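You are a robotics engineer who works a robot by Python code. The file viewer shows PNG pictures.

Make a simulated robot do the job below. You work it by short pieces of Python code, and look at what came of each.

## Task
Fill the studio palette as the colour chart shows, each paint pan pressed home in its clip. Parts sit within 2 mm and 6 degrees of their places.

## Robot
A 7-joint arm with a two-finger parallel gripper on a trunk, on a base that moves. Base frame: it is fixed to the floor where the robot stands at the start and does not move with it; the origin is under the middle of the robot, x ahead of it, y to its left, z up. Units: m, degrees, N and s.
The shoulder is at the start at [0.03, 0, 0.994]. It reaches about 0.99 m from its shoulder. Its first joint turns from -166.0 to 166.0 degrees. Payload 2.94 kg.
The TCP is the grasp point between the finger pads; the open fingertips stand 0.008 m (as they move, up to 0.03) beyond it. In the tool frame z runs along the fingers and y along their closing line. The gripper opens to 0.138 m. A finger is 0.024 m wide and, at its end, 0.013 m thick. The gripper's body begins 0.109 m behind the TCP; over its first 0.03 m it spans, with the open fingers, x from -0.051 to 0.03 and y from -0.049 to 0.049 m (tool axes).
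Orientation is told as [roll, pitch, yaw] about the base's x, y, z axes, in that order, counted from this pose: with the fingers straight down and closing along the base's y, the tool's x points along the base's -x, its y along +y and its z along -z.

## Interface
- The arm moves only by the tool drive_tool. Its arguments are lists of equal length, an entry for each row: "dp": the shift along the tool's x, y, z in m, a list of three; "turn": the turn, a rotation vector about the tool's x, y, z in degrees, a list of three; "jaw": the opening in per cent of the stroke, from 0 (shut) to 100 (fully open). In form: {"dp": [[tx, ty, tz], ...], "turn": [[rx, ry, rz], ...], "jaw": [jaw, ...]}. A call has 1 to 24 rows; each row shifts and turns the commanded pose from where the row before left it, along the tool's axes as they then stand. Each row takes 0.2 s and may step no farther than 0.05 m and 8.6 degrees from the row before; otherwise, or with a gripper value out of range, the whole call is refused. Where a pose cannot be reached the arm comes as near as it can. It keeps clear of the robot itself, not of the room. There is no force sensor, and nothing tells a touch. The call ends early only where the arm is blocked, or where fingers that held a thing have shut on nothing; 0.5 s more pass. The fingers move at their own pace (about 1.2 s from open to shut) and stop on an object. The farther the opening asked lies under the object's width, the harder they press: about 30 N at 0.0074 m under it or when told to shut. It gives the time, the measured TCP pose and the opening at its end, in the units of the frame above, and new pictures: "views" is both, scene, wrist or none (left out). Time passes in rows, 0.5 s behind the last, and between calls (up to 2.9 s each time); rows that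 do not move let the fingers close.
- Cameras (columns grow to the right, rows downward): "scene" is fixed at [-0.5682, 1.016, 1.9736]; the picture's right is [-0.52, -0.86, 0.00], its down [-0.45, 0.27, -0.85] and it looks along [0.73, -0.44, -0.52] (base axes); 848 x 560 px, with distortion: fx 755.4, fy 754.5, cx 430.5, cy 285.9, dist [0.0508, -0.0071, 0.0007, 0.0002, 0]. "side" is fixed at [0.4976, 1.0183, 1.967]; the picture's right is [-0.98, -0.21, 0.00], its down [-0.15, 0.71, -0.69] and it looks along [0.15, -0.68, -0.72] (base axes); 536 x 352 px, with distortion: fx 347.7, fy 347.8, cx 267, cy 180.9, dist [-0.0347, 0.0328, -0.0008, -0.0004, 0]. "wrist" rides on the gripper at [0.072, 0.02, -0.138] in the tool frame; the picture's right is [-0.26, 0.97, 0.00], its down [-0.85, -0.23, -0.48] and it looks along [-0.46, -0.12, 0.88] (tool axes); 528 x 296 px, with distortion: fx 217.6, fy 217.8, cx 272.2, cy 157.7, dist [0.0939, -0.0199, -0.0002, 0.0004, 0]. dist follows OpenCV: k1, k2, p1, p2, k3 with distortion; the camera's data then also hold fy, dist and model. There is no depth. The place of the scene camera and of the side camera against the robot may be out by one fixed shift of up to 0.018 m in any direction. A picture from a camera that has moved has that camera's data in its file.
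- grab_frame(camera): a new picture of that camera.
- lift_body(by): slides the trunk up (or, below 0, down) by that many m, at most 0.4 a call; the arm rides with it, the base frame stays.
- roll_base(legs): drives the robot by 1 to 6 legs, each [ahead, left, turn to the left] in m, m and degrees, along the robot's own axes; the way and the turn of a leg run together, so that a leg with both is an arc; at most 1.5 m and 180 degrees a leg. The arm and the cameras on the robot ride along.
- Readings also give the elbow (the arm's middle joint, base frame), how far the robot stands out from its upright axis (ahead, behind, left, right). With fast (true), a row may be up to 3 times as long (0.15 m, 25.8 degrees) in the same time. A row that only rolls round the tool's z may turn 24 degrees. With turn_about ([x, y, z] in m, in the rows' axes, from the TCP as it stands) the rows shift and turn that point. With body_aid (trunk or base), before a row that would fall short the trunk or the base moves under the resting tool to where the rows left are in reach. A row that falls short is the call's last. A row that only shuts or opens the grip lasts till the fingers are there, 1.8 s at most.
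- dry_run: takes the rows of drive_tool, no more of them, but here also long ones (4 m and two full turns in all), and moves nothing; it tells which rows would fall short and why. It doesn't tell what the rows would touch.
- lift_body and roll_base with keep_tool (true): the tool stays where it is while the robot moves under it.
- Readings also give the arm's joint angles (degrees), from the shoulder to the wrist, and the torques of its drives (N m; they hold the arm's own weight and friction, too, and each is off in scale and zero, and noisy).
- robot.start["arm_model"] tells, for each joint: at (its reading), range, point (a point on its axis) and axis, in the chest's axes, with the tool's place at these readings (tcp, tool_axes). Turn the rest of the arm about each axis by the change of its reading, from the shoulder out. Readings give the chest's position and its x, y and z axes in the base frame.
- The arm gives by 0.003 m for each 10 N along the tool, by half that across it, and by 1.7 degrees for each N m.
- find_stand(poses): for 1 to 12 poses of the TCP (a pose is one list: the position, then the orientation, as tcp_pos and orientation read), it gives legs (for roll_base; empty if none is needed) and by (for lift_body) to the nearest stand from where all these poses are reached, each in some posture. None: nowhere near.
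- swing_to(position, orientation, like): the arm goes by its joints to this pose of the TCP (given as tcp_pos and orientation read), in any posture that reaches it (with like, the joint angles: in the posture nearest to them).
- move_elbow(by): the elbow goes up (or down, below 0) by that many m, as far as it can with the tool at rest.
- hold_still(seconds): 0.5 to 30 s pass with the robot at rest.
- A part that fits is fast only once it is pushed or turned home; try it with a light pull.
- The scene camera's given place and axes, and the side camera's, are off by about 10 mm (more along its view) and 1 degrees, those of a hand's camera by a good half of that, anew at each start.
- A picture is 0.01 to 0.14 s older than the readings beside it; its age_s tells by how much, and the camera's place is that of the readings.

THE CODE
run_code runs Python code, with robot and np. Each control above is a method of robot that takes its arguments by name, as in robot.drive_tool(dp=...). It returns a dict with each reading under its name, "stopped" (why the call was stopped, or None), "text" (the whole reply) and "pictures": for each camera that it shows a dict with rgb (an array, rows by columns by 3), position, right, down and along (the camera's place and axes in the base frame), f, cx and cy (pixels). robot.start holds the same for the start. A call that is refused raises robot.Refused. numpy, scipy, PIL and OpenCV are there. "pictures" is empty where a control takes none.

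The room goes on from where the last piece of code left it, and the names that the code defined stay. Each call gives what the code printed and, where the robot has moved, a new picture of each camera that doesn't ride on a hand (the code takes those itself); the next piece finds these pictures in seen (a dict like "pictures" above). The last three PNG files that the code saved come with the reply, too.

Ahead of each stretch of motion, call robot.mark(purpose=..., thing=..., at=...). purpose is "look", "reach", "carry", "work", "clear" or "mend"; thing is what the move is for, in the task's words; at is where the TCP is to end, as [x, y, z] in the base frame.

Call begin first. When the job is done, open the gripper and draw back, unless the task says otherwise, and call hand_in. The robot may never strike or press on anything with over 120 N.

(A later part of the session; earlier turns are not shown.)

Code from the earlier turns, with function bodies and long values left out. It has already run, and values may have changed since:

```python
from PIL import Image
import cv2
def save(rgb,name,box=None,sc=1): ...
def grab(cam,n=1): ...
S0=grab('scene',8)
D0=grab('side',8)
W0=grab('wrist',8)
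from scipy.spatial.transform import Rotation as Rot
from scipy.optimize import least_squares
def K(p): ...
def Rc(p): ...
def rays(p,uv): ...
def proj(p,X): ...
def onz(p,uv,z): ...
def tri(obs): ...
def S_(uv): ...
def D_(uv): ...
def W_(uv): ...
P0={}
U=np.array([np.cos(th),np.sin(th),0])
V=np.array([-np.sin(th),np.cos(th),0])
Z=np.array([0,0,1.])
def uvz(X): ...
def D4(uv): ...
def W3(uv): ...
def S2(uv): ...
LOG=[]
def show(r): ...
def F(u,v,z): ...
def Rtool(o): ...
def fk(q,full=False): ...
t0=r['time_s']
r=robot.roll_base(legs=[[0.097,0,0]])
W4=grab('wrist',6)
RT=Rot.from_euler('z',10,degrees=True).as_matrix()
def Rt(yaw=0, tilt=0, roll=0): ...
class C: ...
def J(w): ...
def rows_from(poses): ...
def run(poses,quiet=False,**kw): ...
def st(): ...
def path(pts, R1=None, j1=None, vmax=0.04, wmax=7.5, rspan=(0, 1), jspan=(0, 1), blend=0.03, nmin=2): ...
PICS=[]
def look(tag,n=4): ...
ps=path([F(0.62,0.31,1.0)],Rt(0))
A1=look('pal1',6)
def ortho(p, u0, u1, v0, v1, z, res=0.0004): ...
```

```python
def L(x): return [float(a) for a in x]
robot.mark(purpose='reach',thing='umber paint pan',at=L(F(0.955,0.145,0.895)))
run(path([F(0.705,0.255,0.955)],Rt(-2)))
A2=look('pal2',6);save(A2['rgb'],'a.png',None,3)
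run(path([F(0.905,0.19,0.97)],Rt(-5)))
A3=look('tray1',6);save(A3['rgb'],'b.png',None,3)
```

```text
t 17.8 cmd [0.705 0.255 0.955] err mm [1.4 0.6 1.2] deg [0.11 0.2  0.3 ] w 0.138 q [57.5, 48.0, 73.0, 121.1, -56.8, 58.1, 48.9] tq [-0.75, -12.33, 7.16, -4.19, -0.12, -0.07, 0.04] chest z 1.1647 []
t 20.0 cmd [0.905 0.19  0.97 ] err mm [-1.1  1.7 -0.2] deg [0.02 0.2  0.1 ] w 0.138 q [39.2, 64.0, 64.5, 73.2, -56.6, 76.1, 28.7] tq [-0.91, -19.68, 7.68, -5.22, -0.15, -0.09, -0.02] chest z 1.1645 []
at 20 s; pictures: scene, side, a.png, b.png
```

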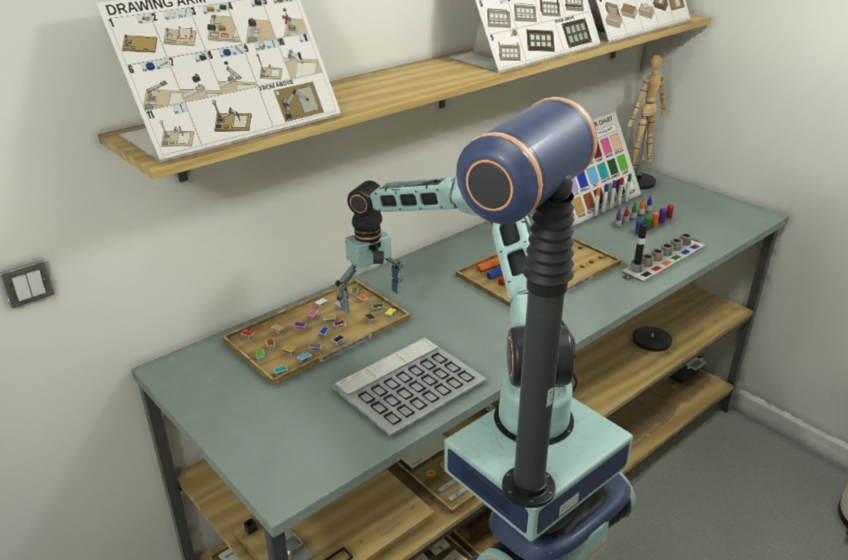

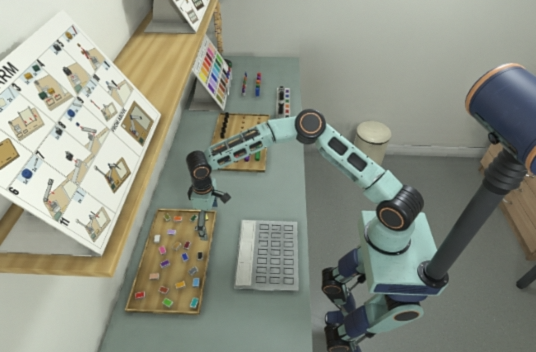

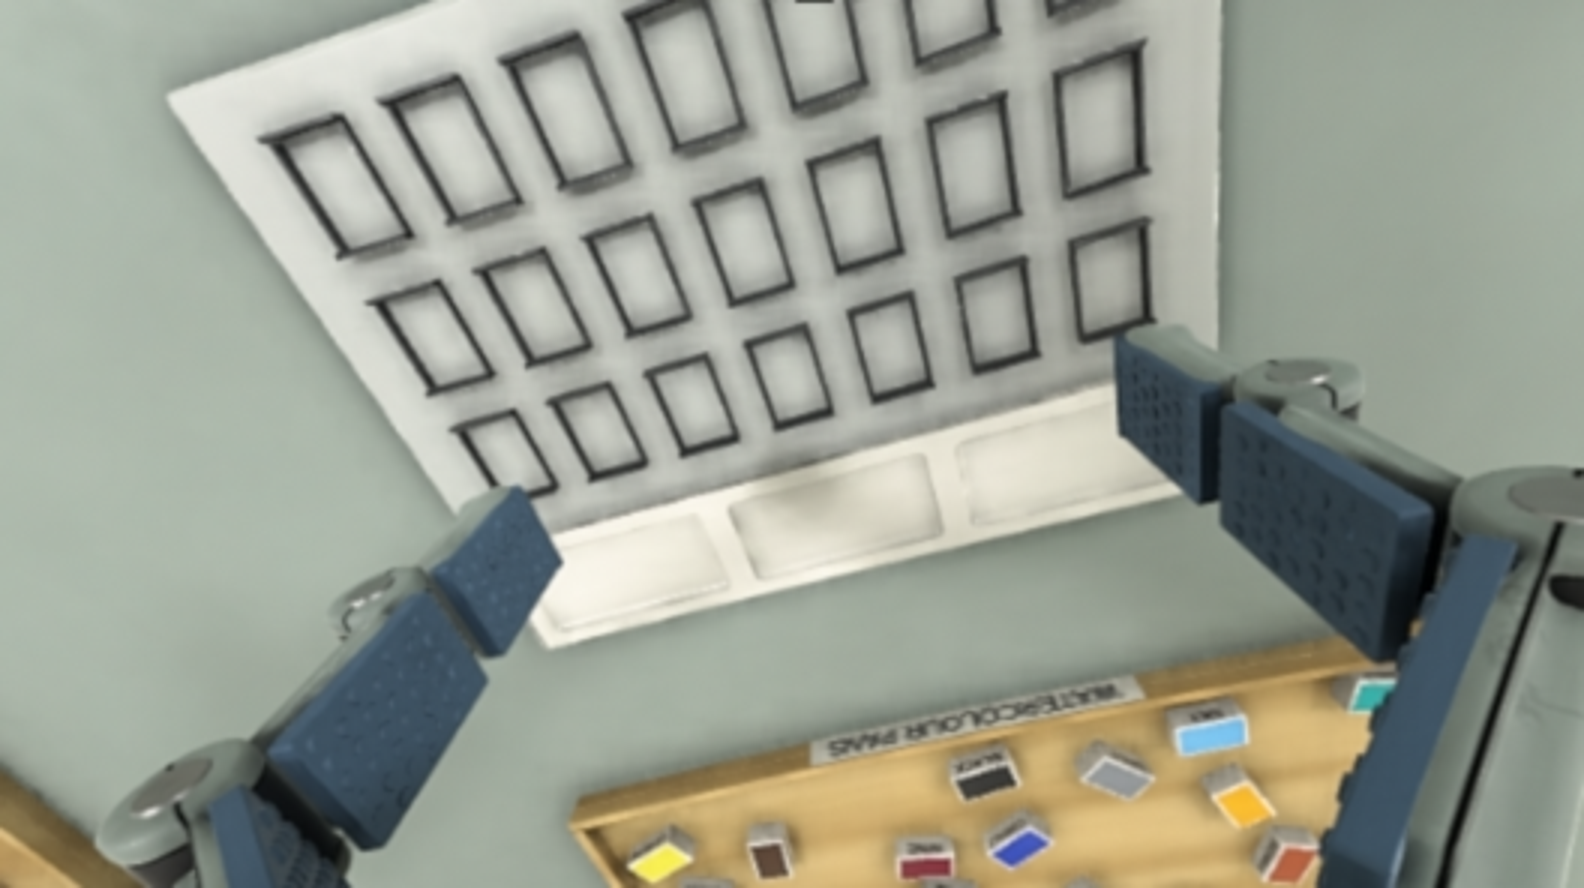

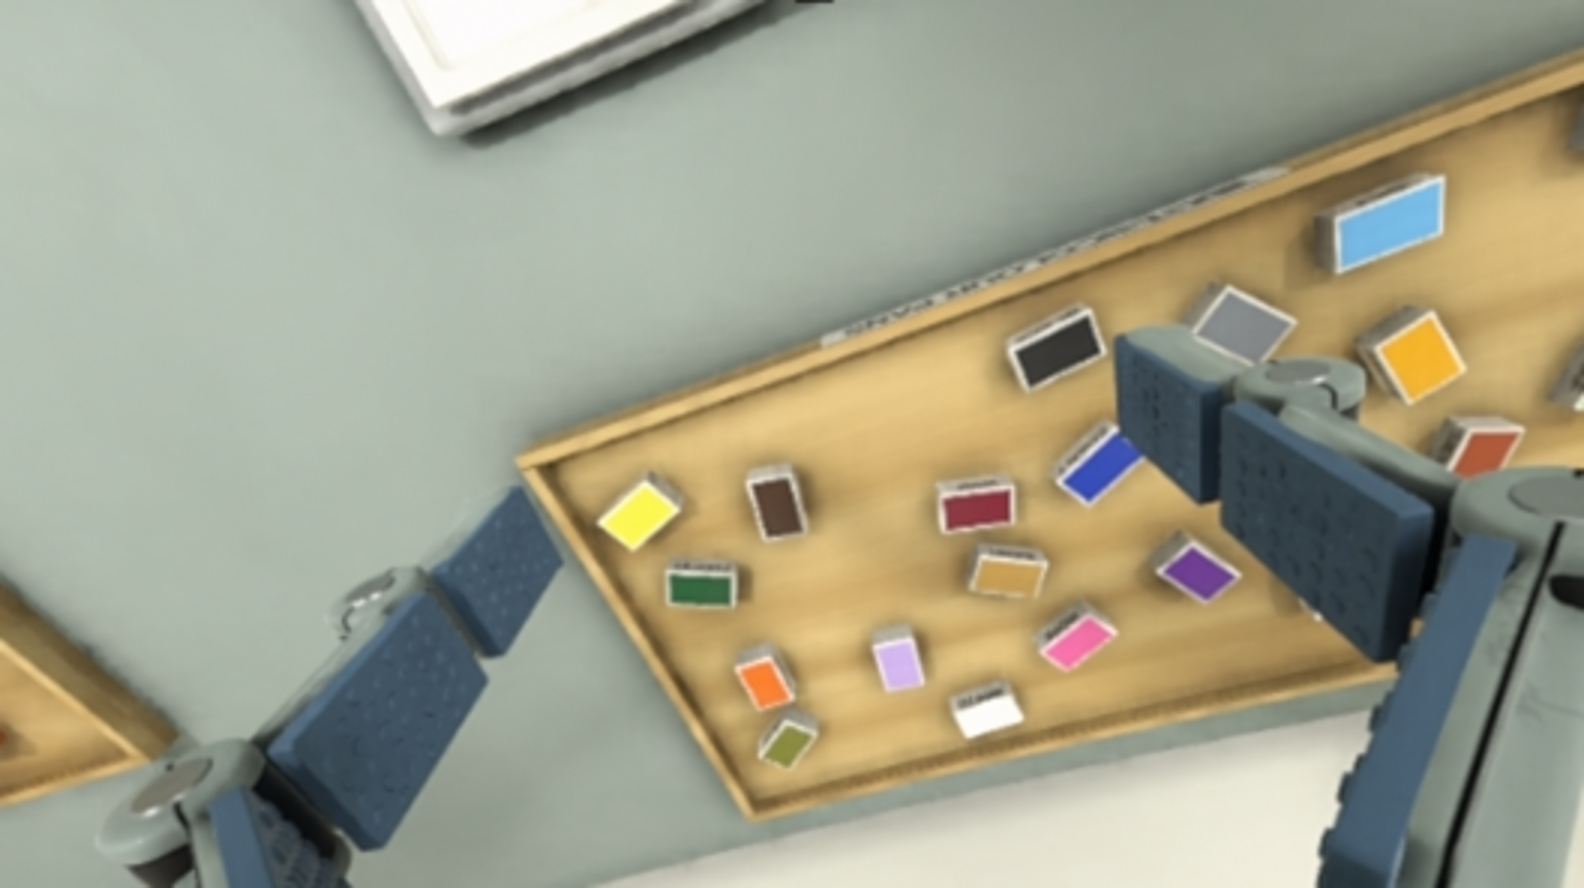

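```python
from scipy.ndimage import map_coordinates
from scipy.special import ndtr
# all geometry from here in table frame (u,v,z)
KW={k:W0[k] for k in ['f','fy','cx','cy','dist']}
def pj(Rc_,tc,X):
    c=(np.asarray(X,float).reshape(-1,3)-tc)@Rc_
    x=c[:,0]/c[:,2];y=c[:,1]/c[:,2];r2=x*x+y*y
    k1,k2,p1,p2,k3=KW['dist'];r2c=np.minimum(r2,3.5);f=1+k1*r2c+k2*r2c*r2c
    return np.c_[KW['f']*(x*f+2*p1*x*y+p2*(r2+2*x*x))+KW['cx'],KW['fy']*(y*f+p1*(r2+2*y*y)+2*p2*x*y)+KW['cy']]
def ray_c(uv):
    uv=np.array(uv,float).reshape(-1,1,2)
    n=cv2.undistortPointsIter(uv,K(KW),np.array(KW['dist'],float),None,None,(cv2.TERM_CRITERIA_COUNT|cv2.TERM_CRITERIA_EPS,50,1e-10)).reshape(-1,2)
    return np.c_[n,np.ones(len(n))]
def hit(cam,uv,val,ax=2):
    R,t=cam;d=ray_c(uv)@R.T;return t+d*((val-t[ax])/d[:,ax])[:,None]
for p in PICS: print(p['cR'].T@(p['position']-p['cp']),p['tR'].T@(p['position']-p['tp']),Rot.from_matrix(p['tR'].T@Rc(p)).as_rotvec(degrees=True))
class HE: pass
HE.R0=Rot.from_rotvec([-19.885,-25.967,102.715],degrees=True).as_matrix();HE.t0=np.array([0.072,0.02,-0.138]);HE.R=HE.R0.copy();HE.t=HE.t0.copy()
def toolT(p): return RT.T@p['cR'],RT.T@p['cp']
def camT(p):
    R,t=toolT(p);return R@HE.R,t+R@HE.t
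def Rz(a): 
    c,s_=np.cos(np.radians(a)),np.sin(np.radians(a));return np.array([[c,-s_,0],[s_,c,0],[0,0,1]])
def Ex(v): return Rot.from_rotvec(v,degrees=True).as_matrix()
class PAL: pass
PAL.c=np.array([0.6635,0.2405,0.866]);PAL.R=np.eye(3);PAL.pu=0.0485;PAL.pv=0.0378;PAL.a=0.0170;PAL.b=0.0110
def slot_l(r_,c_): return np.array([(1-r_)*PAL.pu,(3-c_)*PAL.pv,0])
def slot(r_,c_): return PAL.c+PAL.R@slot_l(r_,c_)
WID=np.array([(r_,c_,su,sv,ax) for r_ in range(3) for c_ in range(7) for (su,sv,ax) in [(1,0,1),(-1,0,1),(.35,1,0),(-.35,1,0),(.35,-1,0),(-.35,-1,0)]])
def wall_pts(ids,pu,pv,a,b):
    X=np.c_[(1-ids[:,0])*pu+ids[:,2]*a,(3-ids[:,1])*pv+ids[:,3]*b,np.zeros(len(ids))]
    D=np.zeros_like(X);D[np.arange(len(ids)),ids[:,4].astype(int)]=1
    return X,D
def find_walls(p,cam,mask=None,skip=(),rng=4.5):
    rgb=p['rgb'];g=rgb.mean(2);sat=rgb.max(2)-rgb.min(2)
    X,D=wall_pts(WID,PAL.pu,PAL.pv,PAL.a,PAL.b);X=PAL.c+X@PAL.R.T;D=D@PAL.R.T
    a=pj(*cam,X-0.004*D);b=pj(*cam,X+0.004*D);m=pj(*cam,X)
    out=[]
    offs=np.arange(-rng-4,rng+4.01,0.25)
    for i in range(len(X)):
        if (WID[i,0],WID[i,1]) in skip: continue
        if not(10<m[i,0]<517 and 10<m[i,1]<285): continue
        d=b[i]-a[i];n=np.array([-d[1],d[0]])/np.linalg.norm(d)
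        P=m[i]+np.linspace(-.5,.5,11)[:,None,None]*d+offs[None,:,None]*n
        pr=map_coordinates(g,[P[...,1],P[...,0]],order=1).mean(0)
        cand=np.where(np.abs(offs)<=rng)[0];k=cand[np.argmin(pr[cand])]
        if abs(offs[k])>=rng: continue
        sl=slice(k-14,k+15)
        if map_coordinates(sat,[P[:,sl,1],P[:,sl,0]],order=1).max()>22: continue
        if mask is not None and map_coordinates(mask.astype(float),[P[:,sl,1],P[:,sl,0]],order=1).max()>0: continue
        l=pr[k-14:k].max();r_=pr[k+1:k+15].max();bg=min(l,r_)
        if bg-pr[k]<0.35*bg or abs(l-r_)>0.3*bg: continue
        w=np.clip(bg*0.85-pr[sl],0,None);o=(w*offs[sl]).sum()/w.sum()
        out.append(np.r_[i,m[i]+o*n,n,np.clip(bg-pr[sl],0,None).sum()*0.25/(bg-45)])
    return np.array(out).reshape(-1,6)
def wall_res(obs,cam,pal=None):
    c,R,pu,pv,a,b=pal or (PAL.c,PAL.R,PAL.pu,PAL.pv,PAL.a,PAL.b)
    X,D=wall_pts(WID[obs[:,0].astype(int)],pu,pv,a,b)
    return ((pj(*cam,c+X@R.T)-obs[:,1:3])*obs[:,3:5]).sum(1)
def fit_cam(p,cam0=None,mask=None,skip=(),sp=0.003,sr=0.5):
    cam0=cam0 or camT(p);cam=cam0;x=np.zeros(6)
    for rng in [5,3,2]:
        obs=find_walls(p,cam,mask,skip,rng)
        f=lambda x:np.r_[wall_res(obs,(Ex(x[3:])@cam0[0],cam0[1]+x[:3]/1000))/0.2,x[:3]/1000/sp,x[3:]/sr]
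        x=least_squares(f,x,loss='soft_l1').x;cam=(Ex(x[3:])@cam0[0],cam0[1]+x[:3]/1000)
    p['wobs']=obs;p['cam']=cam
    return cam,x,len(obs),np.std(wall_res(obs,cam))
for p in [A1,A2]: print(fit_cam(p)[1:])
def draw(p,polys=(),pts=(),box=(0,0,528,296),sc=3,name=None):
    im=np.array(Image.fromarray(np.clip(p['rgb'],0,255).astype(np.uint8)).crop(box).resize(((box[2]-box[0])*sc,(box[3]-box[1])*sc),Image.BICUBIC))
    T=lambda q:np.round(((np.array(q)-box[:2]+.5)*sc-.5)*16).astype(np.int32)
    for q,col in polys: cv2.polylines(im,[T(q)],True,col,1,cv2.LINE_AA,4)
    for q in pts: cv2.circle(im,tuple(int(a) for a in T(q)),32,(255,0,0),-1,cv2.LINE_AA,4)
    if name: Image.fromarray(im).save(name)
    return im
draw(A2,pts=A2['wobs'][:,1:3],name='a.png');draw(A2,box=(200,0,340,100),sc=10,name='b.png');draw(A3,box=(320,50,490,140),sc=9,name='c.png');
```

```text
[ 0.0732  0.0188 -0.14  ] [ 0.0727  0.0193 -0.1391] [-20.0244 -26.221  102.7018]
[ 0.0723  0.0213 -0.1398] [ 0.0741  0.0213 -0.1383] [-19.6549 -26.162  102.7019]
[ 0.0738  0.0208 -0.1391] [ 0.0731  0.0193 -0.139 ] [-19.7742 -25.9556 102.805 ]
(array([-2.6527, -4.7054,  3.2677,  0.6369, -0.1265,  0.3304]), 113, np.float64(0.15465900794718637))
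(array([ 2.5264, -5.3942,  2.5542,  0.4566,  0.4089,  0.4522]), 100, np.float64(0.27478304180880786))
at 20 s; pictures: a.png, b.png, c.png
```

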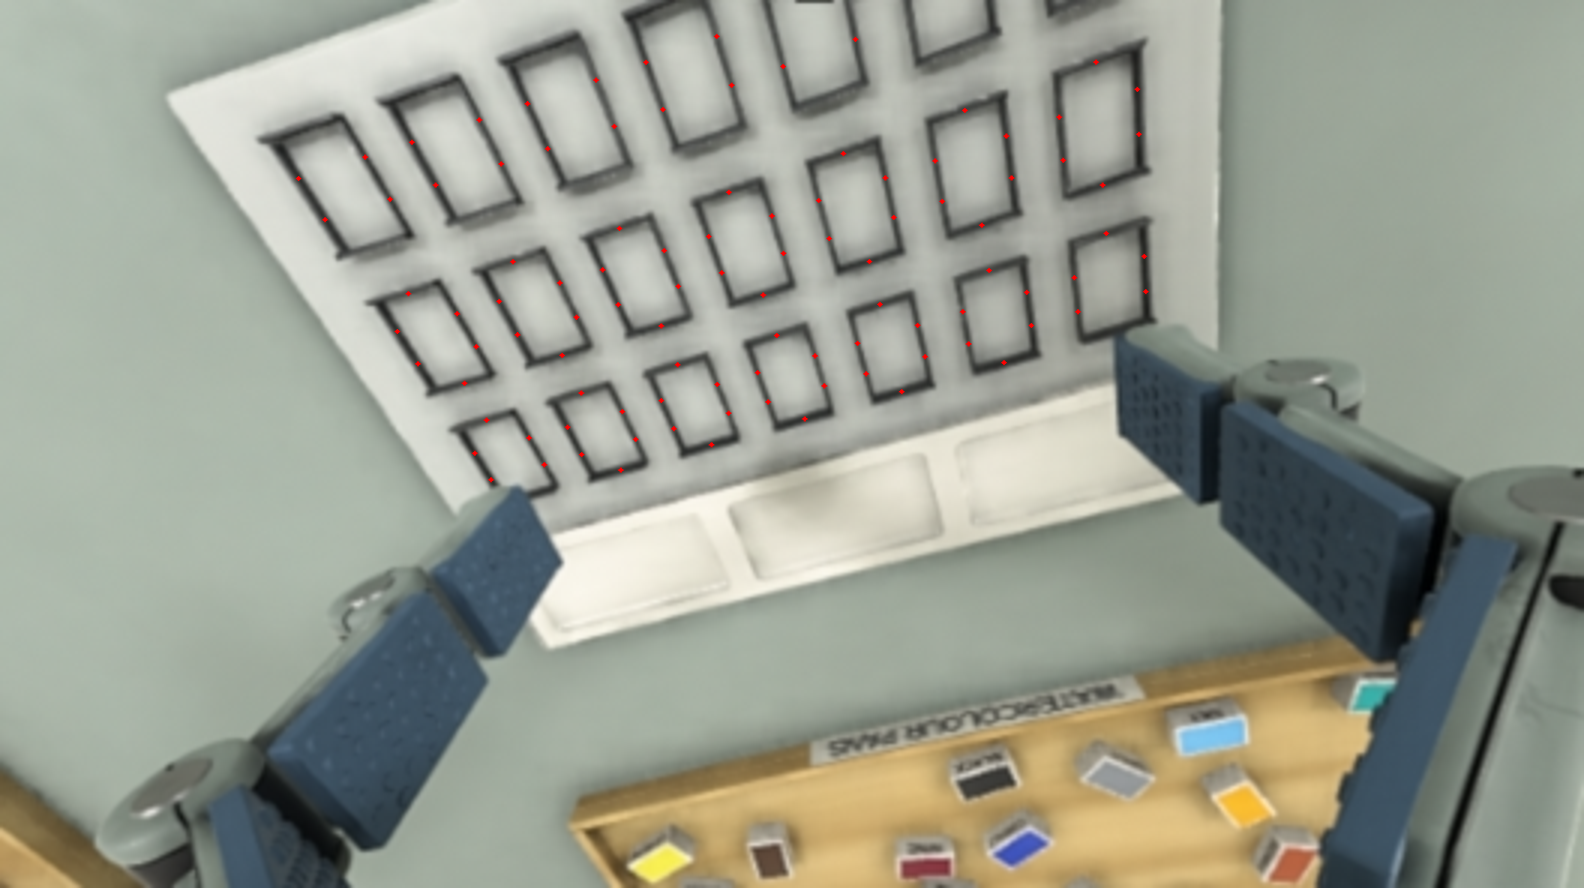

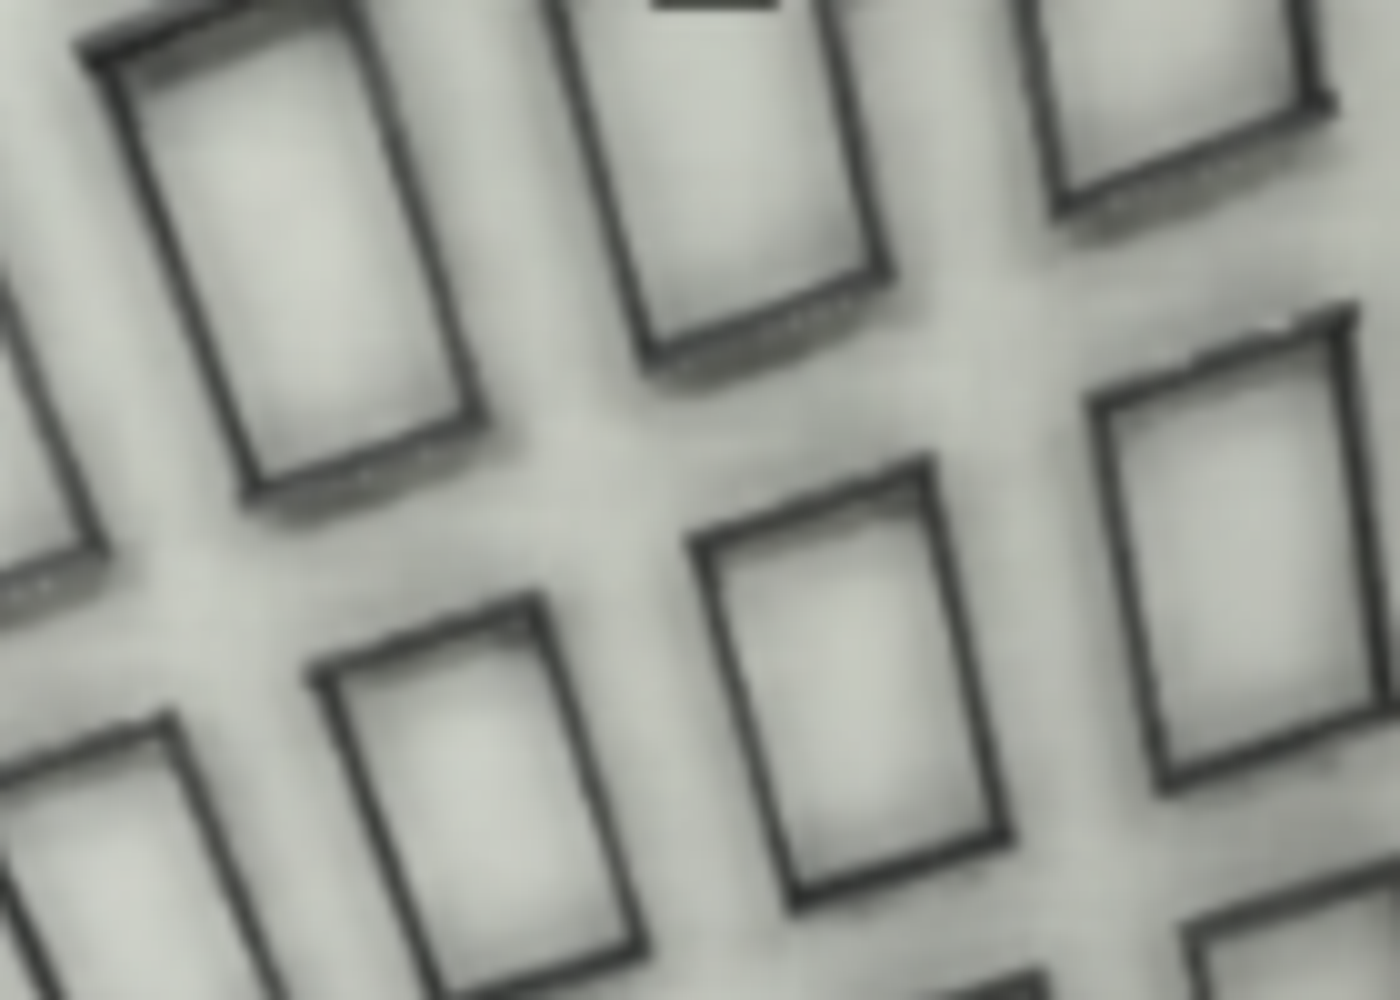

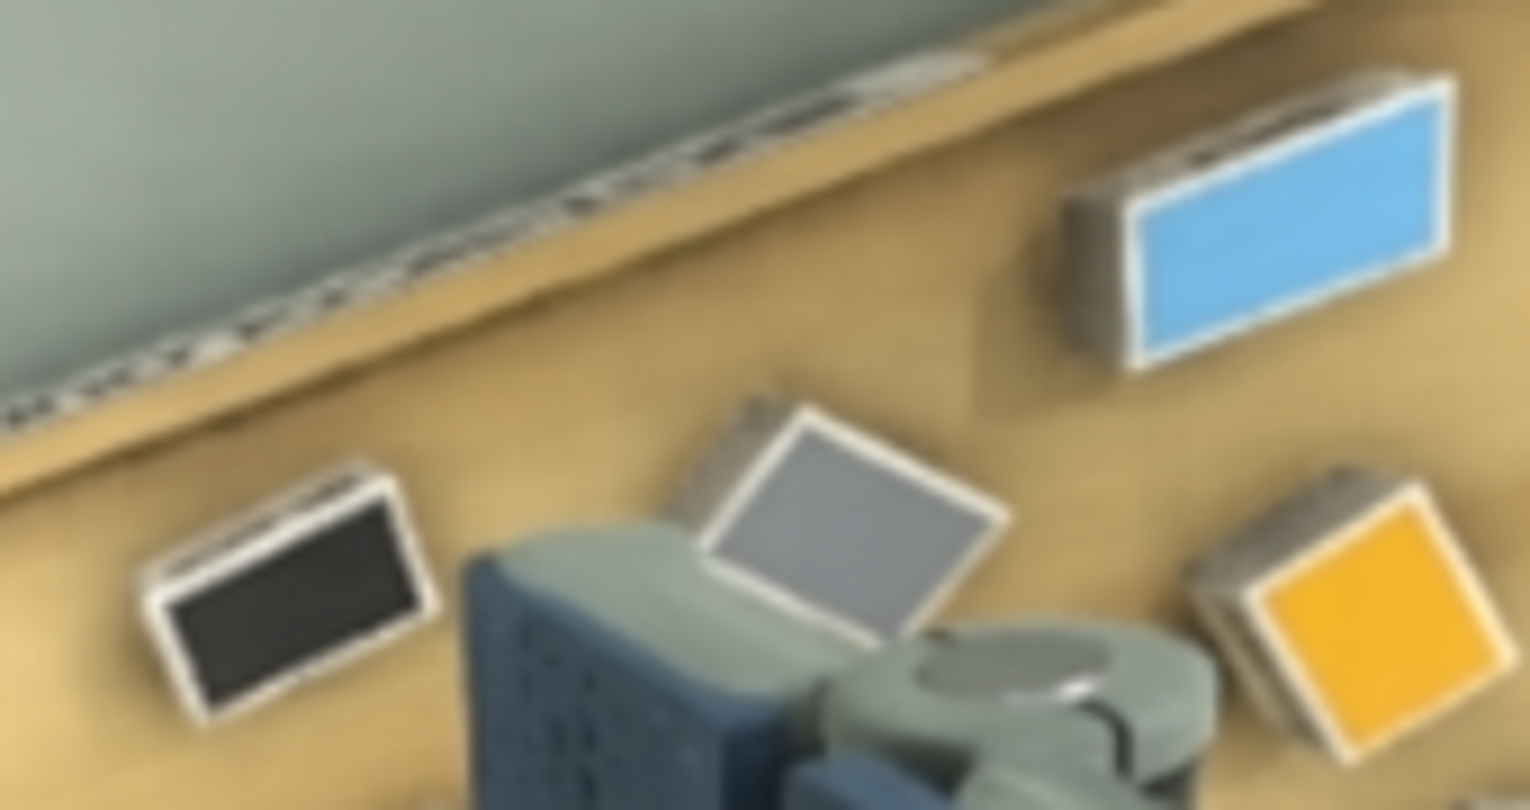

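```python
class PN: pass
PN.L=0.030;PN.W=0.019;PN.H=0.013;PN.e=0.0015;PN.sig=0.65
SG=np.array([[1,1,0],[-1,1,0],[-1,-1,0],[1,-1,0.]])
def pan_c(R,t,e=0,dz=0): return t+(SG*[PN.L/2-e,PN.W/2-e,0]+[0,0,dz])@R.T
def edist(q,P):
    d=np.roll(q,-1,0)-q;ln=np.linalg.norm(d,axis=1);d=d/ln[:,None];n=np.c_[-d[:,1],d[:,0]]
    if (q.mean(0)-q[0])@n[0]<0:n=-n
    rel=P[:,None,:]-q[None]
    return (rel*n).sum(2),(rel*d).sum(2)/ln
def top_pixels(o,mask=None,out=2.0,inn=6):
    lo=np.maximum(np.floor(o.min(0))-5,0).astype(int);hi=np.minimum(np.ceil(o.max(0))+5,[527,295]).astype(int)
    xx,yy=np.meshgrid(np.arange(lo[0],hi[0]+1),np.arange(lo[1],hi[1]+1));P=np.c_[xx.ravel(),yy.ravel()]
    d=edist(o,P)[0].min(1);k=(d>-out)&(d<inn)
    if mask is not None:k&=~mask[P[:,1],P[:,0]]
    return P[k]
def top_res(rgb,P,o,i,sig=None,ret=False):
    sig=sig or PN.sig
    do,al=edist(o,P);di,_=edist(i,P)
    co=ndtr(do/sig);ci=ndtr(di/sig).prod(1);cp=co.prod(1)
    w=(1-co)+1e-9;w=w/w.sum(1)[:,None]*(1-cp)[:,None];al=al-.5
    A=np.c_[ci,cp-ci,w,w*al,w*al*al];Y=rgb[P[:,1],P[:,0]]
    col=np.linalg.solve(A.T@A+1e-3*np.eye(A.shape[1]),A.T@Y)
    if ret:return col
    return (A@col-Y).ravel()
def fit_pan(p,cam,R0,t0,dof=(0,1,5),mask=None,stages=((3.5,1.2),(2.0,None),(2.0,None)),prior=None):
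    x=np.zeros(len(dof))
    def pose(x):
        y=np.zeros(6);y[list(dof)]=x;return R0@Ex(y[3:]),t0+R0@y[:3]/1000
    def cs(x):
        R,t=pose(x);return pj(*cam,pan_c(R,t)),pj(*cam,pan_c(R,t,PN.e))
    for out,sig in stages:
        P=top_pixels(cs(x)[0],mask,out)
        f=lambda x:np.r_[top_res(p['rgb'],P,*cs(x),sig)/8,(x/prior*3 if prior is not None else [])]
        so=least_squares(f,x,loss='soft_l1',diff_step=None,x_scale=1.0,max_nfev=30);x=so.x
    rs=top_res(p['rgb'],P,*cs(x))
    return (*pose(x),x,np.sqrt(np.mean(rs**2)),top_res(p['rgb'],P,*cs(x),ret=True)[:2])
def yaw_of(R): return np.degrees(np.arctan2(R[1,0],R[0,0]))
YAW=dict(scarlet=15,peach=7,violet=33,rose=-60,white=-80,lilac=-3,olive=-50,orange=-3,ochre=55,sienna=-22,leaf=-27,amber=25,cobalt=-58,wine=73,forest=65,umber=-7,lemon=-68,grey=43,black=-83,sky=-88,teal=78)
px3=dict(lemon=(639,515),umber=(777,509),forest=(701,590),orange=(765,683),olive=(788,744),lilac=(899,665),wine=(977,511),ochre=(1008,577),rose=(1078,642),white=(988,716),violet=(1198,573),black=(1056,351),sky=(1389,223),amber=(1419,357))
px2=dict(lemon=(661,861),umber=(771,858),wine=(925,868),black=(986,780),cobalt=(1020,847),grey=(1118,777),sky=(1211,735),amber=(1243,805))
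px1=dict(black=(888,821),grey=(990,820),sky=(1058,790),amber=(1087,842),teal=(1185,763),leaf=(1196,857),cobalt=(917,870))
ZP=0.873
for p,px in [(A3,px3),(A2,px2),(A1,px1)]:
    cam=camT(p);p['pobs']={};polys=[]
    for k,q in px.items():
        R,t,x,e,col=fit_pan(p,cam,Rz(YAW[k]),hit(cam,W3(q),ZP)[0],dof=(0,1,2,5))
        p['pobs'][k]=pj(*cam,pan_c(R,t));polys.append((p['pobs'][k],(255,0,0)))
        print(p['tag'],k,t,round(yaw_of(R),1),round(e,1),np.round(col.ravel()))
    draw(p,polys,name=p['tag']+'.png')
```

```text
tray1 lemon [0.9447 0.0973 0.8779] -67.8 7.1 [251. 246.  93. 270. 265. 225.]
tray1 umber [0.9619 0.152  0.8763] -8.2 8.6 [ 88.  68.  53. 246. 239. 221.]
tray1 forest [0.9889 0.1046 0.8772] 66.3 10.3 [ 59. 100.  64. 257. 248. 227.]
tray1 orange [1.0546 0.108  0.8733] 0.0 8.2 [243. 130.  57. 279. 244. 224.]
tray1 olive [1.0953 0.1042 0.8764] -48.8 8.9 [139. 138.  68. 257. 248. 224.]
tray1 lilac [1.0574 0.1748 0.881 ] -5.7 5.4 [213. 186. 236. 261. 250. 244.]
tray1 wine [0.9915 0.2292 0.8753] 78.8 9.5 [135.  58.  65. 269. 259. 243.]
tray1 ochre [1.0297 0.2336 0.8753] 62.4 11.3 [197. 158.  89. 244. 230. 204.]
tray1 rose [1.0717 0.254  0.8803] -58.2 10.1 [239. 118. 166. 265. 243. 230.]
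tray1 white [1.1057 0.2054 0.8789] -82.8 8.2 [253. 252. 248. 275. 271. 257.]
tray1 violet [1.0529 0.3084 0.8771] 35.3 9.5 [109.  67. 139. 237. 230. 218.]
tray1 black [0.9366 0.2724 0.8736] -81.1 10.9 [ 58.  57.  53. 250. 244. 229.]
tray1 sky [0.932  0.3762 0.8734] -87.0 7.6 [122. 185. 224. 221. 229. 225.]
tray1 amber [0.9837 0.3877 0.8738] 23.4 7.6 [240. 181.  56. 249. 231. 197.]
pal2 lemon [0.9377 0.0978 0.881 ] -68.0 8.9 [246. 236.  95. 268. 259. 222.]
pal2 umber [0.9595 0.1505 0.8777] -7.8 7.2 [ 93.  73.  57. 254. 244. 223.]
pal2 wine [0.9932 0.2273 0.875 ] 78.7 10.4 [128.  61.  65. 260. 245. 227.]
pal2 black [0.9348 0.2711 0.8759] -80.1 10.0 [ 62.  60.  54. 258. 248. 226.]
pal2 cobalt [0.9871 0.2784 0.8772] -56.1 10.1 [ 70.  86. 174. 270. 257. 252.]
pal2 grey [0.9424 0.3312 0.8801] 44.2 7.3 [151. 154. 153. 243. 233. 215.]
pal2 sky [0.9242 0.3736 0.8795] -87.1 8.9 [131. 195. 233. 242. 243. 238.]
pal2 amber [0.984  0.3876 0.8746] 21.4 8.5 [245. 188.  59. 268. 246. 212.]
pal1 black [0.9345 0.2707 0.8761] -80.1 10.6 [ 67.  64.  56. 291. 279. 254.]
pal1 grey [0.9358 0.3319 0.884 ] 42.3 10.1 [165. 167. 165. 272. 260. 236.]
pal1 sky [0.9225 0.374  0.8798] -86.9 8.9 [144. 208. 241. 265. 265. 259.]
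pal1 amber [0.9859 0.3871 0.8728] 22.5 7.9 [249. 204.  72. 294. 275. 242.]
pal1 teal [0.9193 0.4455 0.8772] 81.5 13.9 [ 75. 191. 182. 283. 277. 261.]
pal1 leaf [1.0162 0.4515 0.8719] -23.3 8.9 [131. 211.  83. 254. 263. 222.]
pal1 cobalt [0.9823 0.2789 0.8797] -54.6 10.1 [ 77.  92. 181. 303. 288. 270.]
at 20 s; pictures: tray1.png, pal2.png, pal1.png
```

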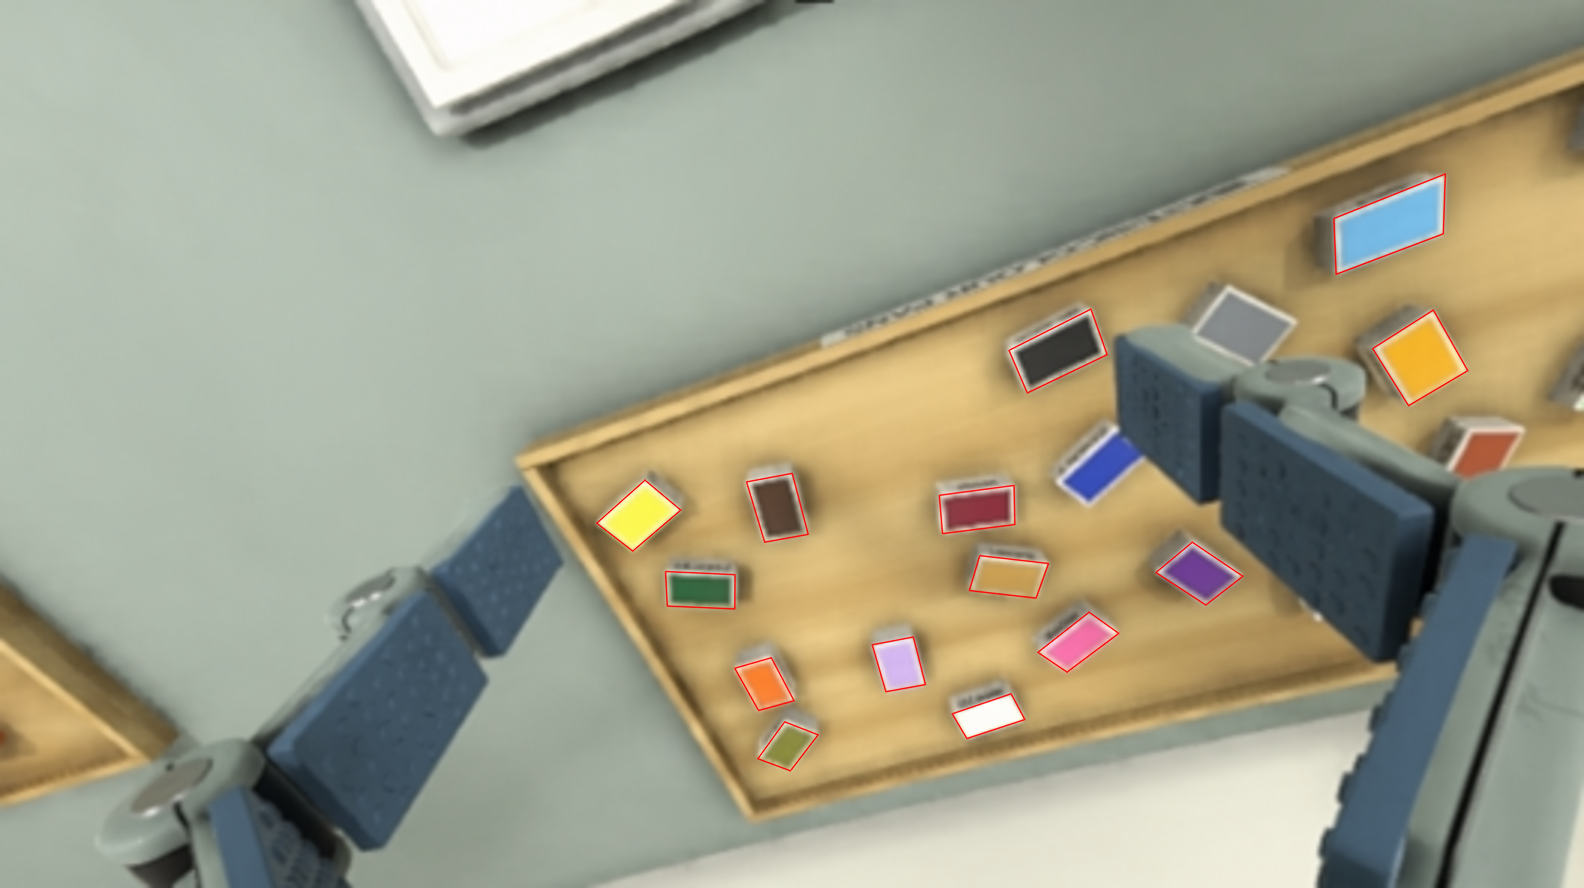

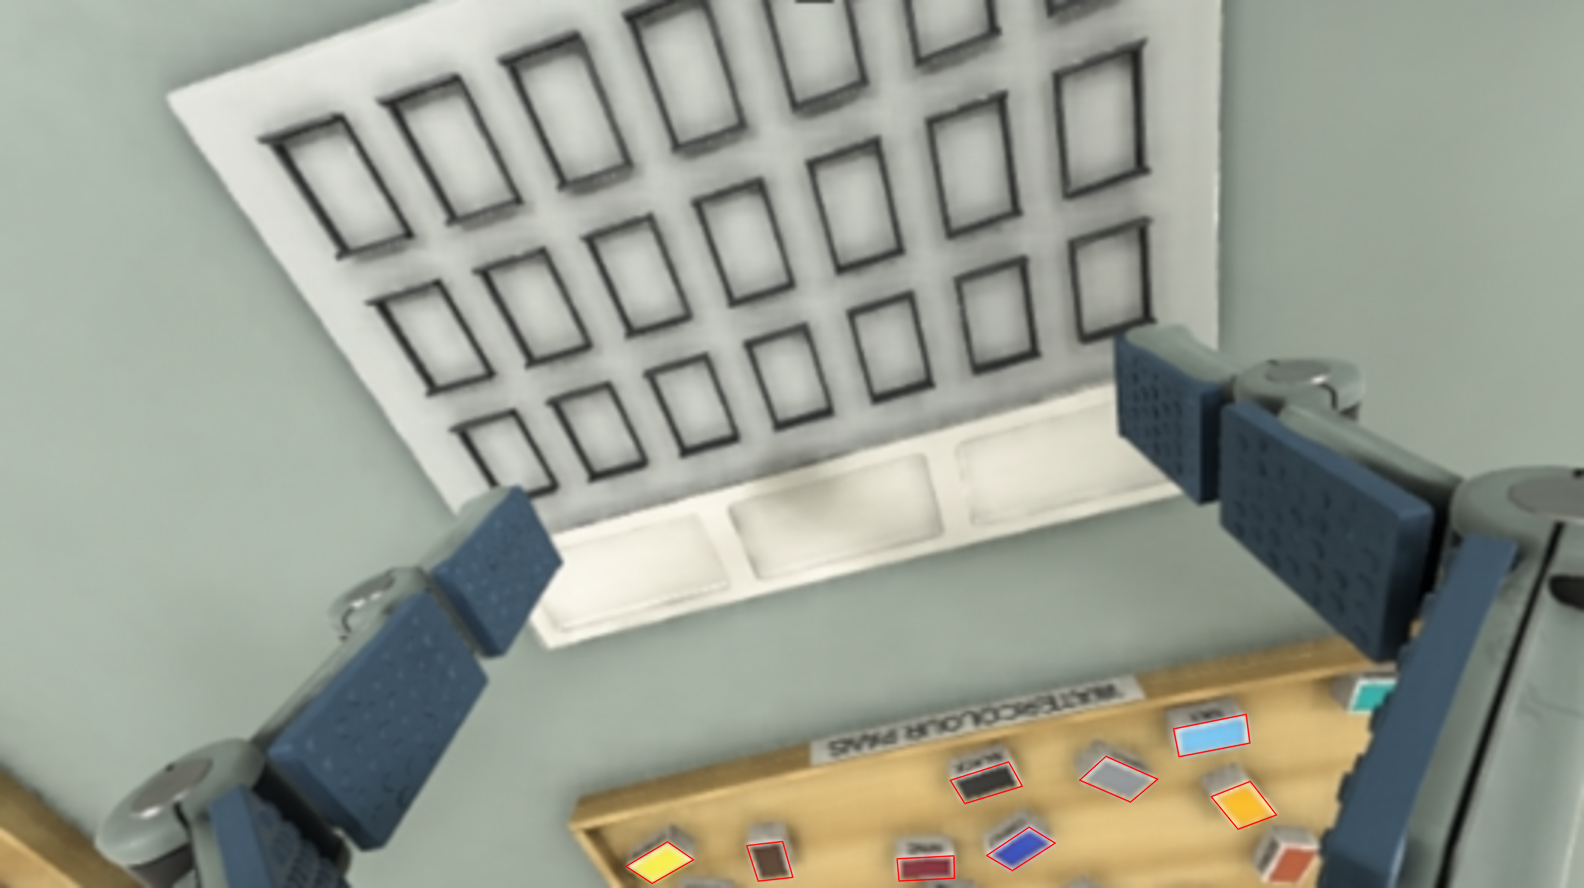

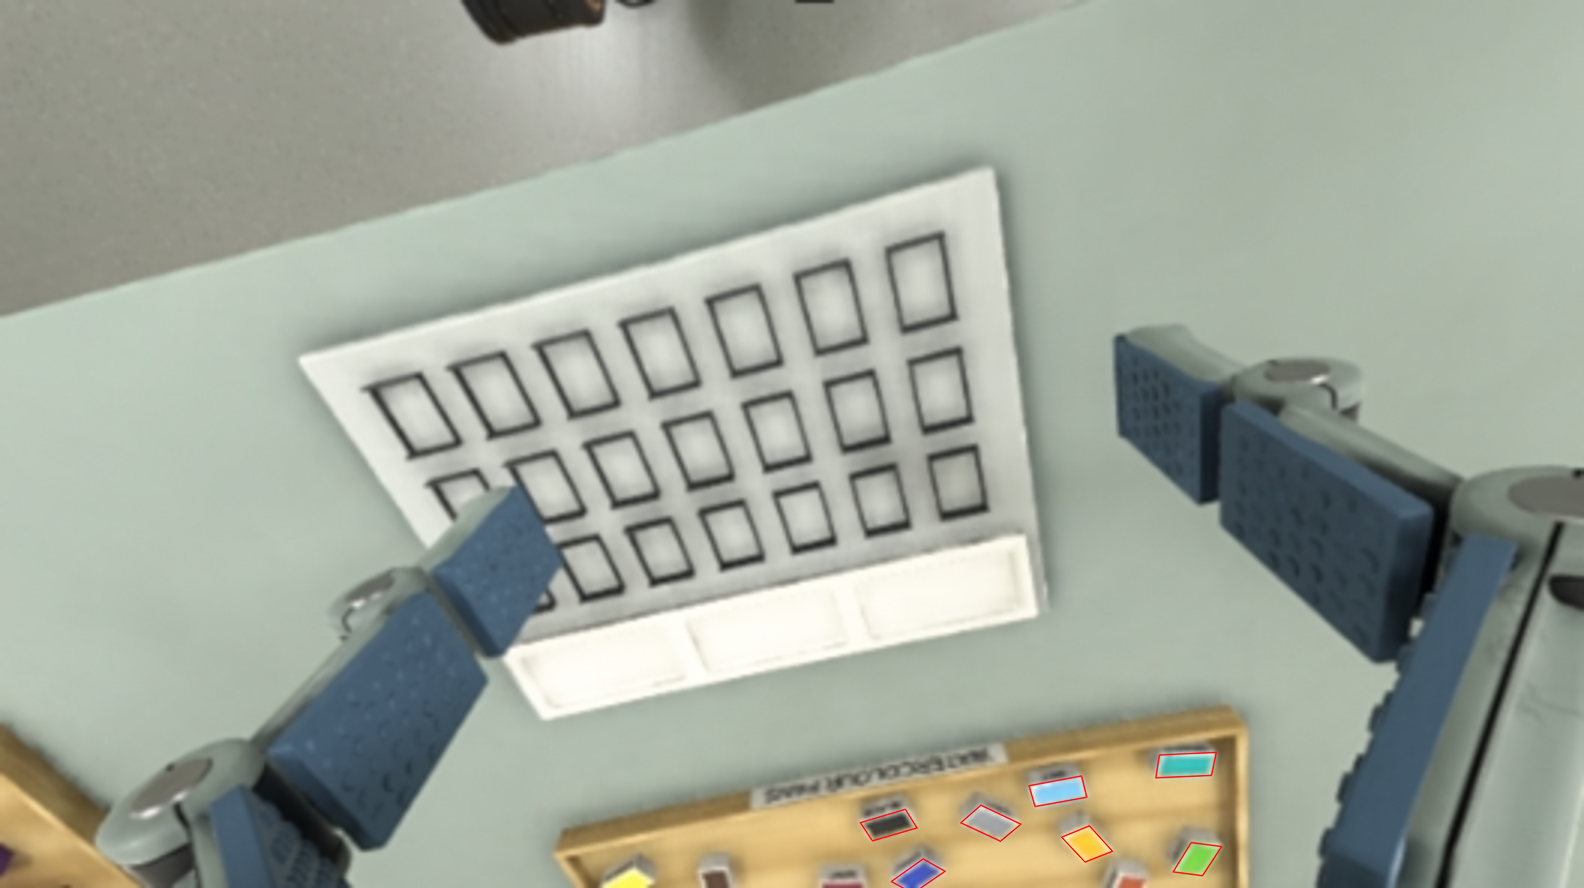

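```python
PANS={}
for k in P0: PANS[k]=np.r_[uvz(P0[k])[:2]+[-0.004,0.02],YAW[k]]
for p in [A1,A2,A3]:
    for k,q in p['pobs'].items():
        X=hit(camT(p),q,0.876);d=X[0]-X[1];PANS[k]=np.r_[X.mean(0)[:2],np.degrees(np.arctan2(d[1],d[0]))]
ZP=0.876;PAL.rv=np.zeros(3)
FT=W3([(1116,338),(1118,433),(519,486),(562,560)])
FTX=lambda hw,hy,z:np.array([[hw,hy,z],[-hw,hy,z],[hw,-hy,z],[-hw,-hy,z]])
def pan_pose(v3,zp=None,rv=None):
    rv=PAL.rv if rv is None else rv;zp=ZP if zp is None else zp
    G=Ex([rv[0],rv[1],0]);n=G[:,2]
    return G@Rz(v3[2]),np.array([v3[0],v3[1],zp-(n[0]*(v3[0]-1.0)+n[1]*(v3[1]-0.27))/n[2]])
def BA(pics,sp=0.4,sr=0.1,apply=True,verbose=True,use_ft=True):
    global ZP
    names=sorted({k for p in pics for k in p.get('pobs',{})})
    x0=np.r_[(HE.t-HE.t0)*1000,Rot.from_matrix(HE.R@HE.R0.T).as_rotvec(degrees=True),PAL.c*1000,PAL.rv,np.array([PAL.pu,PAL.pv,PAL.a,PAL.b,ZP])*1000,12,69,8,1.0,np.zeros(6*len(pics)),np.array([PANS[k]*[1000,1000,1] for k in names]).ravel()]
    gm=np.mean([RT.T@Rot.from_matrix(Rtool(l[3]['orientation'])@l[1].T).as_rotvec(degrees=True) for l in LOG],0)
    def f(x,split=False):
        ht=HE.t0+x[:3]/1000;hR=Ex(x[3:6])@HE.R0;rv=x[9:12]
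        pal=(x[6:9]/1000,Ex([rv[0],rv[1],0])@Rz(rv[2]),*(x[12:16]/1000));zp=x[16]/1000
        out=[x[:3]/5,x[3:6]/0.6,(rv[:2]+gm[:2])/0.1,(x[17:20]-[12,69,8])/[1,.5,.7],[(x[20]-1)/0.1]]
        if use_ft: out.append((pj(hR,ht,FTX(*x[17:20]/1000))-FT).ravel()/0.6)
        pp={k:pan_pose(x[21+6*len(pics)+3*i:][:3]/[1000,1000,1],zp,rv) for i,k in enumerate(names)}
        info=[]
        for i,p in enumerate(pics):
            d=x[21+6*i:27+6*i];R,t=toolT(p);R=Ex(d[3:])@R;t=t+d[:3]/1000;cam=(R@hR,t+R@ht)
            out+= [d[:3]/sp,d[3:]/sr];a=b=np.zeros(0)
            if len(p.get('wobs',[])): a=wall_res(p['wobs'],cam,pal);out.append(a/0.25)
            if p.get('pobs'):
                b=np.concatenate([(pj(*cam,pp[k][1]+(pan_c(*pp[k])-pp[k][1])*x[20])-q).ravel() for k,q in p['pobs'].items()]);out.append(b/0.4)
            if split: info.append((p['tag'],np.round(d,2),round(a.std(),2) if len(a) else None,round(b.std(),2) if len(b) else None));p['bacam']=cam
        return info if split else np.concatenate(out)
    so=least_squares(f,x0,loss='soft_l1',max_nfev=25);x=so.x
    sd=np.sqrt(np.diag(np.linalg.inv(so.jac.T@so.jac)))
    print('HE',x[:6],'sd',sd[:6]);print('pal',x[6:17],'sd',sd[6:17]);print('ft',x[17:21])
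    inf=f(x,True)
    if verbose:
        for l in inf:print(l)
    if apply:
        HE.t=HE.t0+x[:3]/1000;HE.R=Ex(x[3:6])@HE.R0;PAL.c=x[6:9]/1000;PAL.rv=x[9:12].copy();PAL.R=Ex([x[9],x[10],0])@Rz(x[11]);PAL.pu,PAL.pv,PAL.a,PAL.b,ZP=x[12:17]/1000
        for i,k in enumerate(names):PANS[k]=x[21+6*len(pics)+3*i:][:3]/[1000,1000,1]
BA(PICS)
for p in [A1,A2]: print(fit_cam(p)[1:])
BA(PICS)
for k in PANS:print(k,PANS[k])
# wall thickness/height from apparent widths
rows=[];ys=[]
for p in [A1,A2]:
    o=p['wobs'];X,D=wall_pts(WID[o[:,0].astype(int)],PAL.pu,PAL.pv,PAL.a,PAL.b);X=PAL.c+X@PAL.R.T;N=np.cross(D,Z)
    g=lambda d:np.abs(((pj(*p['cam'],X+d*0.001)-pj(*p['cam'],X))*o[:,3:5]).sum(1))
    rows.append(np.c_[g(N),g(Z)]);ys.append(o[:,5])
print('wall t,h',np.linalg.lstsq(np.vstack(rows),np.concatenate(ys),rcond=None)[0])
def boxp(cam,R,t,H=None):
    H=H or PN.H
    return [(pj(*cam,pan_c(R,t)),(255,0,0)),(pj(*cam,pan_c(R,t,0,-H)),(0,255,255))]
draw(A2,sum([boxp(A2['bacam'],*pan_pose(PANS[k])) for k in px2],[]),box=(300,220,460,296),sc=9,name='a.png')
draw(A3,sum([boxp(A3['bacam'],*pan_pose(PANS[k])) for k in px3],[]),box=(320,50,490,140),sc=9,name='b.png');
```

```text
HE [-4.8362 -2.007   7.6214 -0.3679  0.3456 -0.3646] sd [0.7077 0.5204 1.3766 0.1298 0.1568 0.1257]
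pal [666.2076 243.7994 860.132   -0.086   -0.1874   0.0448  47.0813  37.1001  16.3244  10.8272 864.7955] sd [0.8309 0.5191 1.7831 0.0956 0.0886 0.1136 0.2205 0.1677 0.0847 0.0549 1.6367]
ft [11.3495 69.1512  7.914   1.0105]
('pal1', array([-0.27,  0.02,  0.04,  0.08, -0.08, -0.05]), np.float64(0.08), np.float64(0.13))
('pal2', array([ 0.69, -0.  , -0.13, -0.05,  0.14,  0.08]), np.float64(0.1), np.float64(0.17))
('tray1', array([-0.13, -0.02,  0.09, -0.  , -0.  , -0.02]), None, np.float64(0.1))
(array([ 0.029 ,  0.0912,  0.0318,  0.0497,  0.0048, -0.0834]), 113, np.float64(0.08056499303551))
(array([ 0.7699, -0.1926,  0.0233, -0.0023,  0.0862,  0.1044]), 100, np.float64(0.09906046508512184))
HE [-4.8289 -2.0083  7.6244 -0.3684  0.3426 -0.3646] sd [0.7078 0.5203 1.3766 0.1298 0.1568 0.1256]
pal [666.2102 243.8022 860.1399  -0.0854  -0.1856   0.0456  47.0806  37.0987  16.3225  10.8275 864.8048] sd [0.831  0.519  1.7831 0.0955 0.0888 0.1136 0.2205 0.1677 0.0848 0.0548 1.637 ]
ft [11.3498 69.1513  7.914   1.0105]
('pal1', array([-0.27,  0.02,  0.03,  0.08, -0.08, -0.05]), np.float64(0.08), np.float64(0.13))
('pal2', array([ 0.69, -0.  , -0.13, -0.05,  0.14,  0.08]), np.float64(0.1), np.float64(0.17))
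('tray1', array([-0.13, -0.02,  0.09, -0.  , -0.  , -0.02]), None, np.float64(0.1))
scarlet [ 1.1126  0.4288 15.    ]
leaf [  1.0161   0.4534 -23.23  ]
sienna [  1.0351   0.4081 -22.    ]
peach [1.0814 0.3589 7.    ]
amber [ 0.9873  0.3894 23.0661]
teal [ 0.9282  0.4496 81.5106]
sky [  0.935    0.3774 -86.9023]
grey [ 0.9542  0.3342 43.9607]
violet [ 1.0595  0.3106 35.5496]
rose [  1.0815   0.2558 -58.3489]
white [  1.1144   0.2061 -82.8925]
cobalt [  0.9941   0.2803 -55.5214]
ochre [ 1.0344  0.2341 62.5587]
wine [ 0.9962  0.2295 78.9618]
black [  0.9402   0.2725 -80.593 ]
lilac [ 1.0675  0.1741 -5.3677]
olive [  1.1007   0.1043 -48.6049]
orange [1.0573 0.1091 0.3681]
umber [ 0.9671  0.1512 -7.6717]
forest [ 0.9948  0.1033 66.5254]
lemon [  0.9505   0.0951 -67.5533]
wall t,h [1.6389 2.2858]
at 20 s; pictures: a.png, b.png
```

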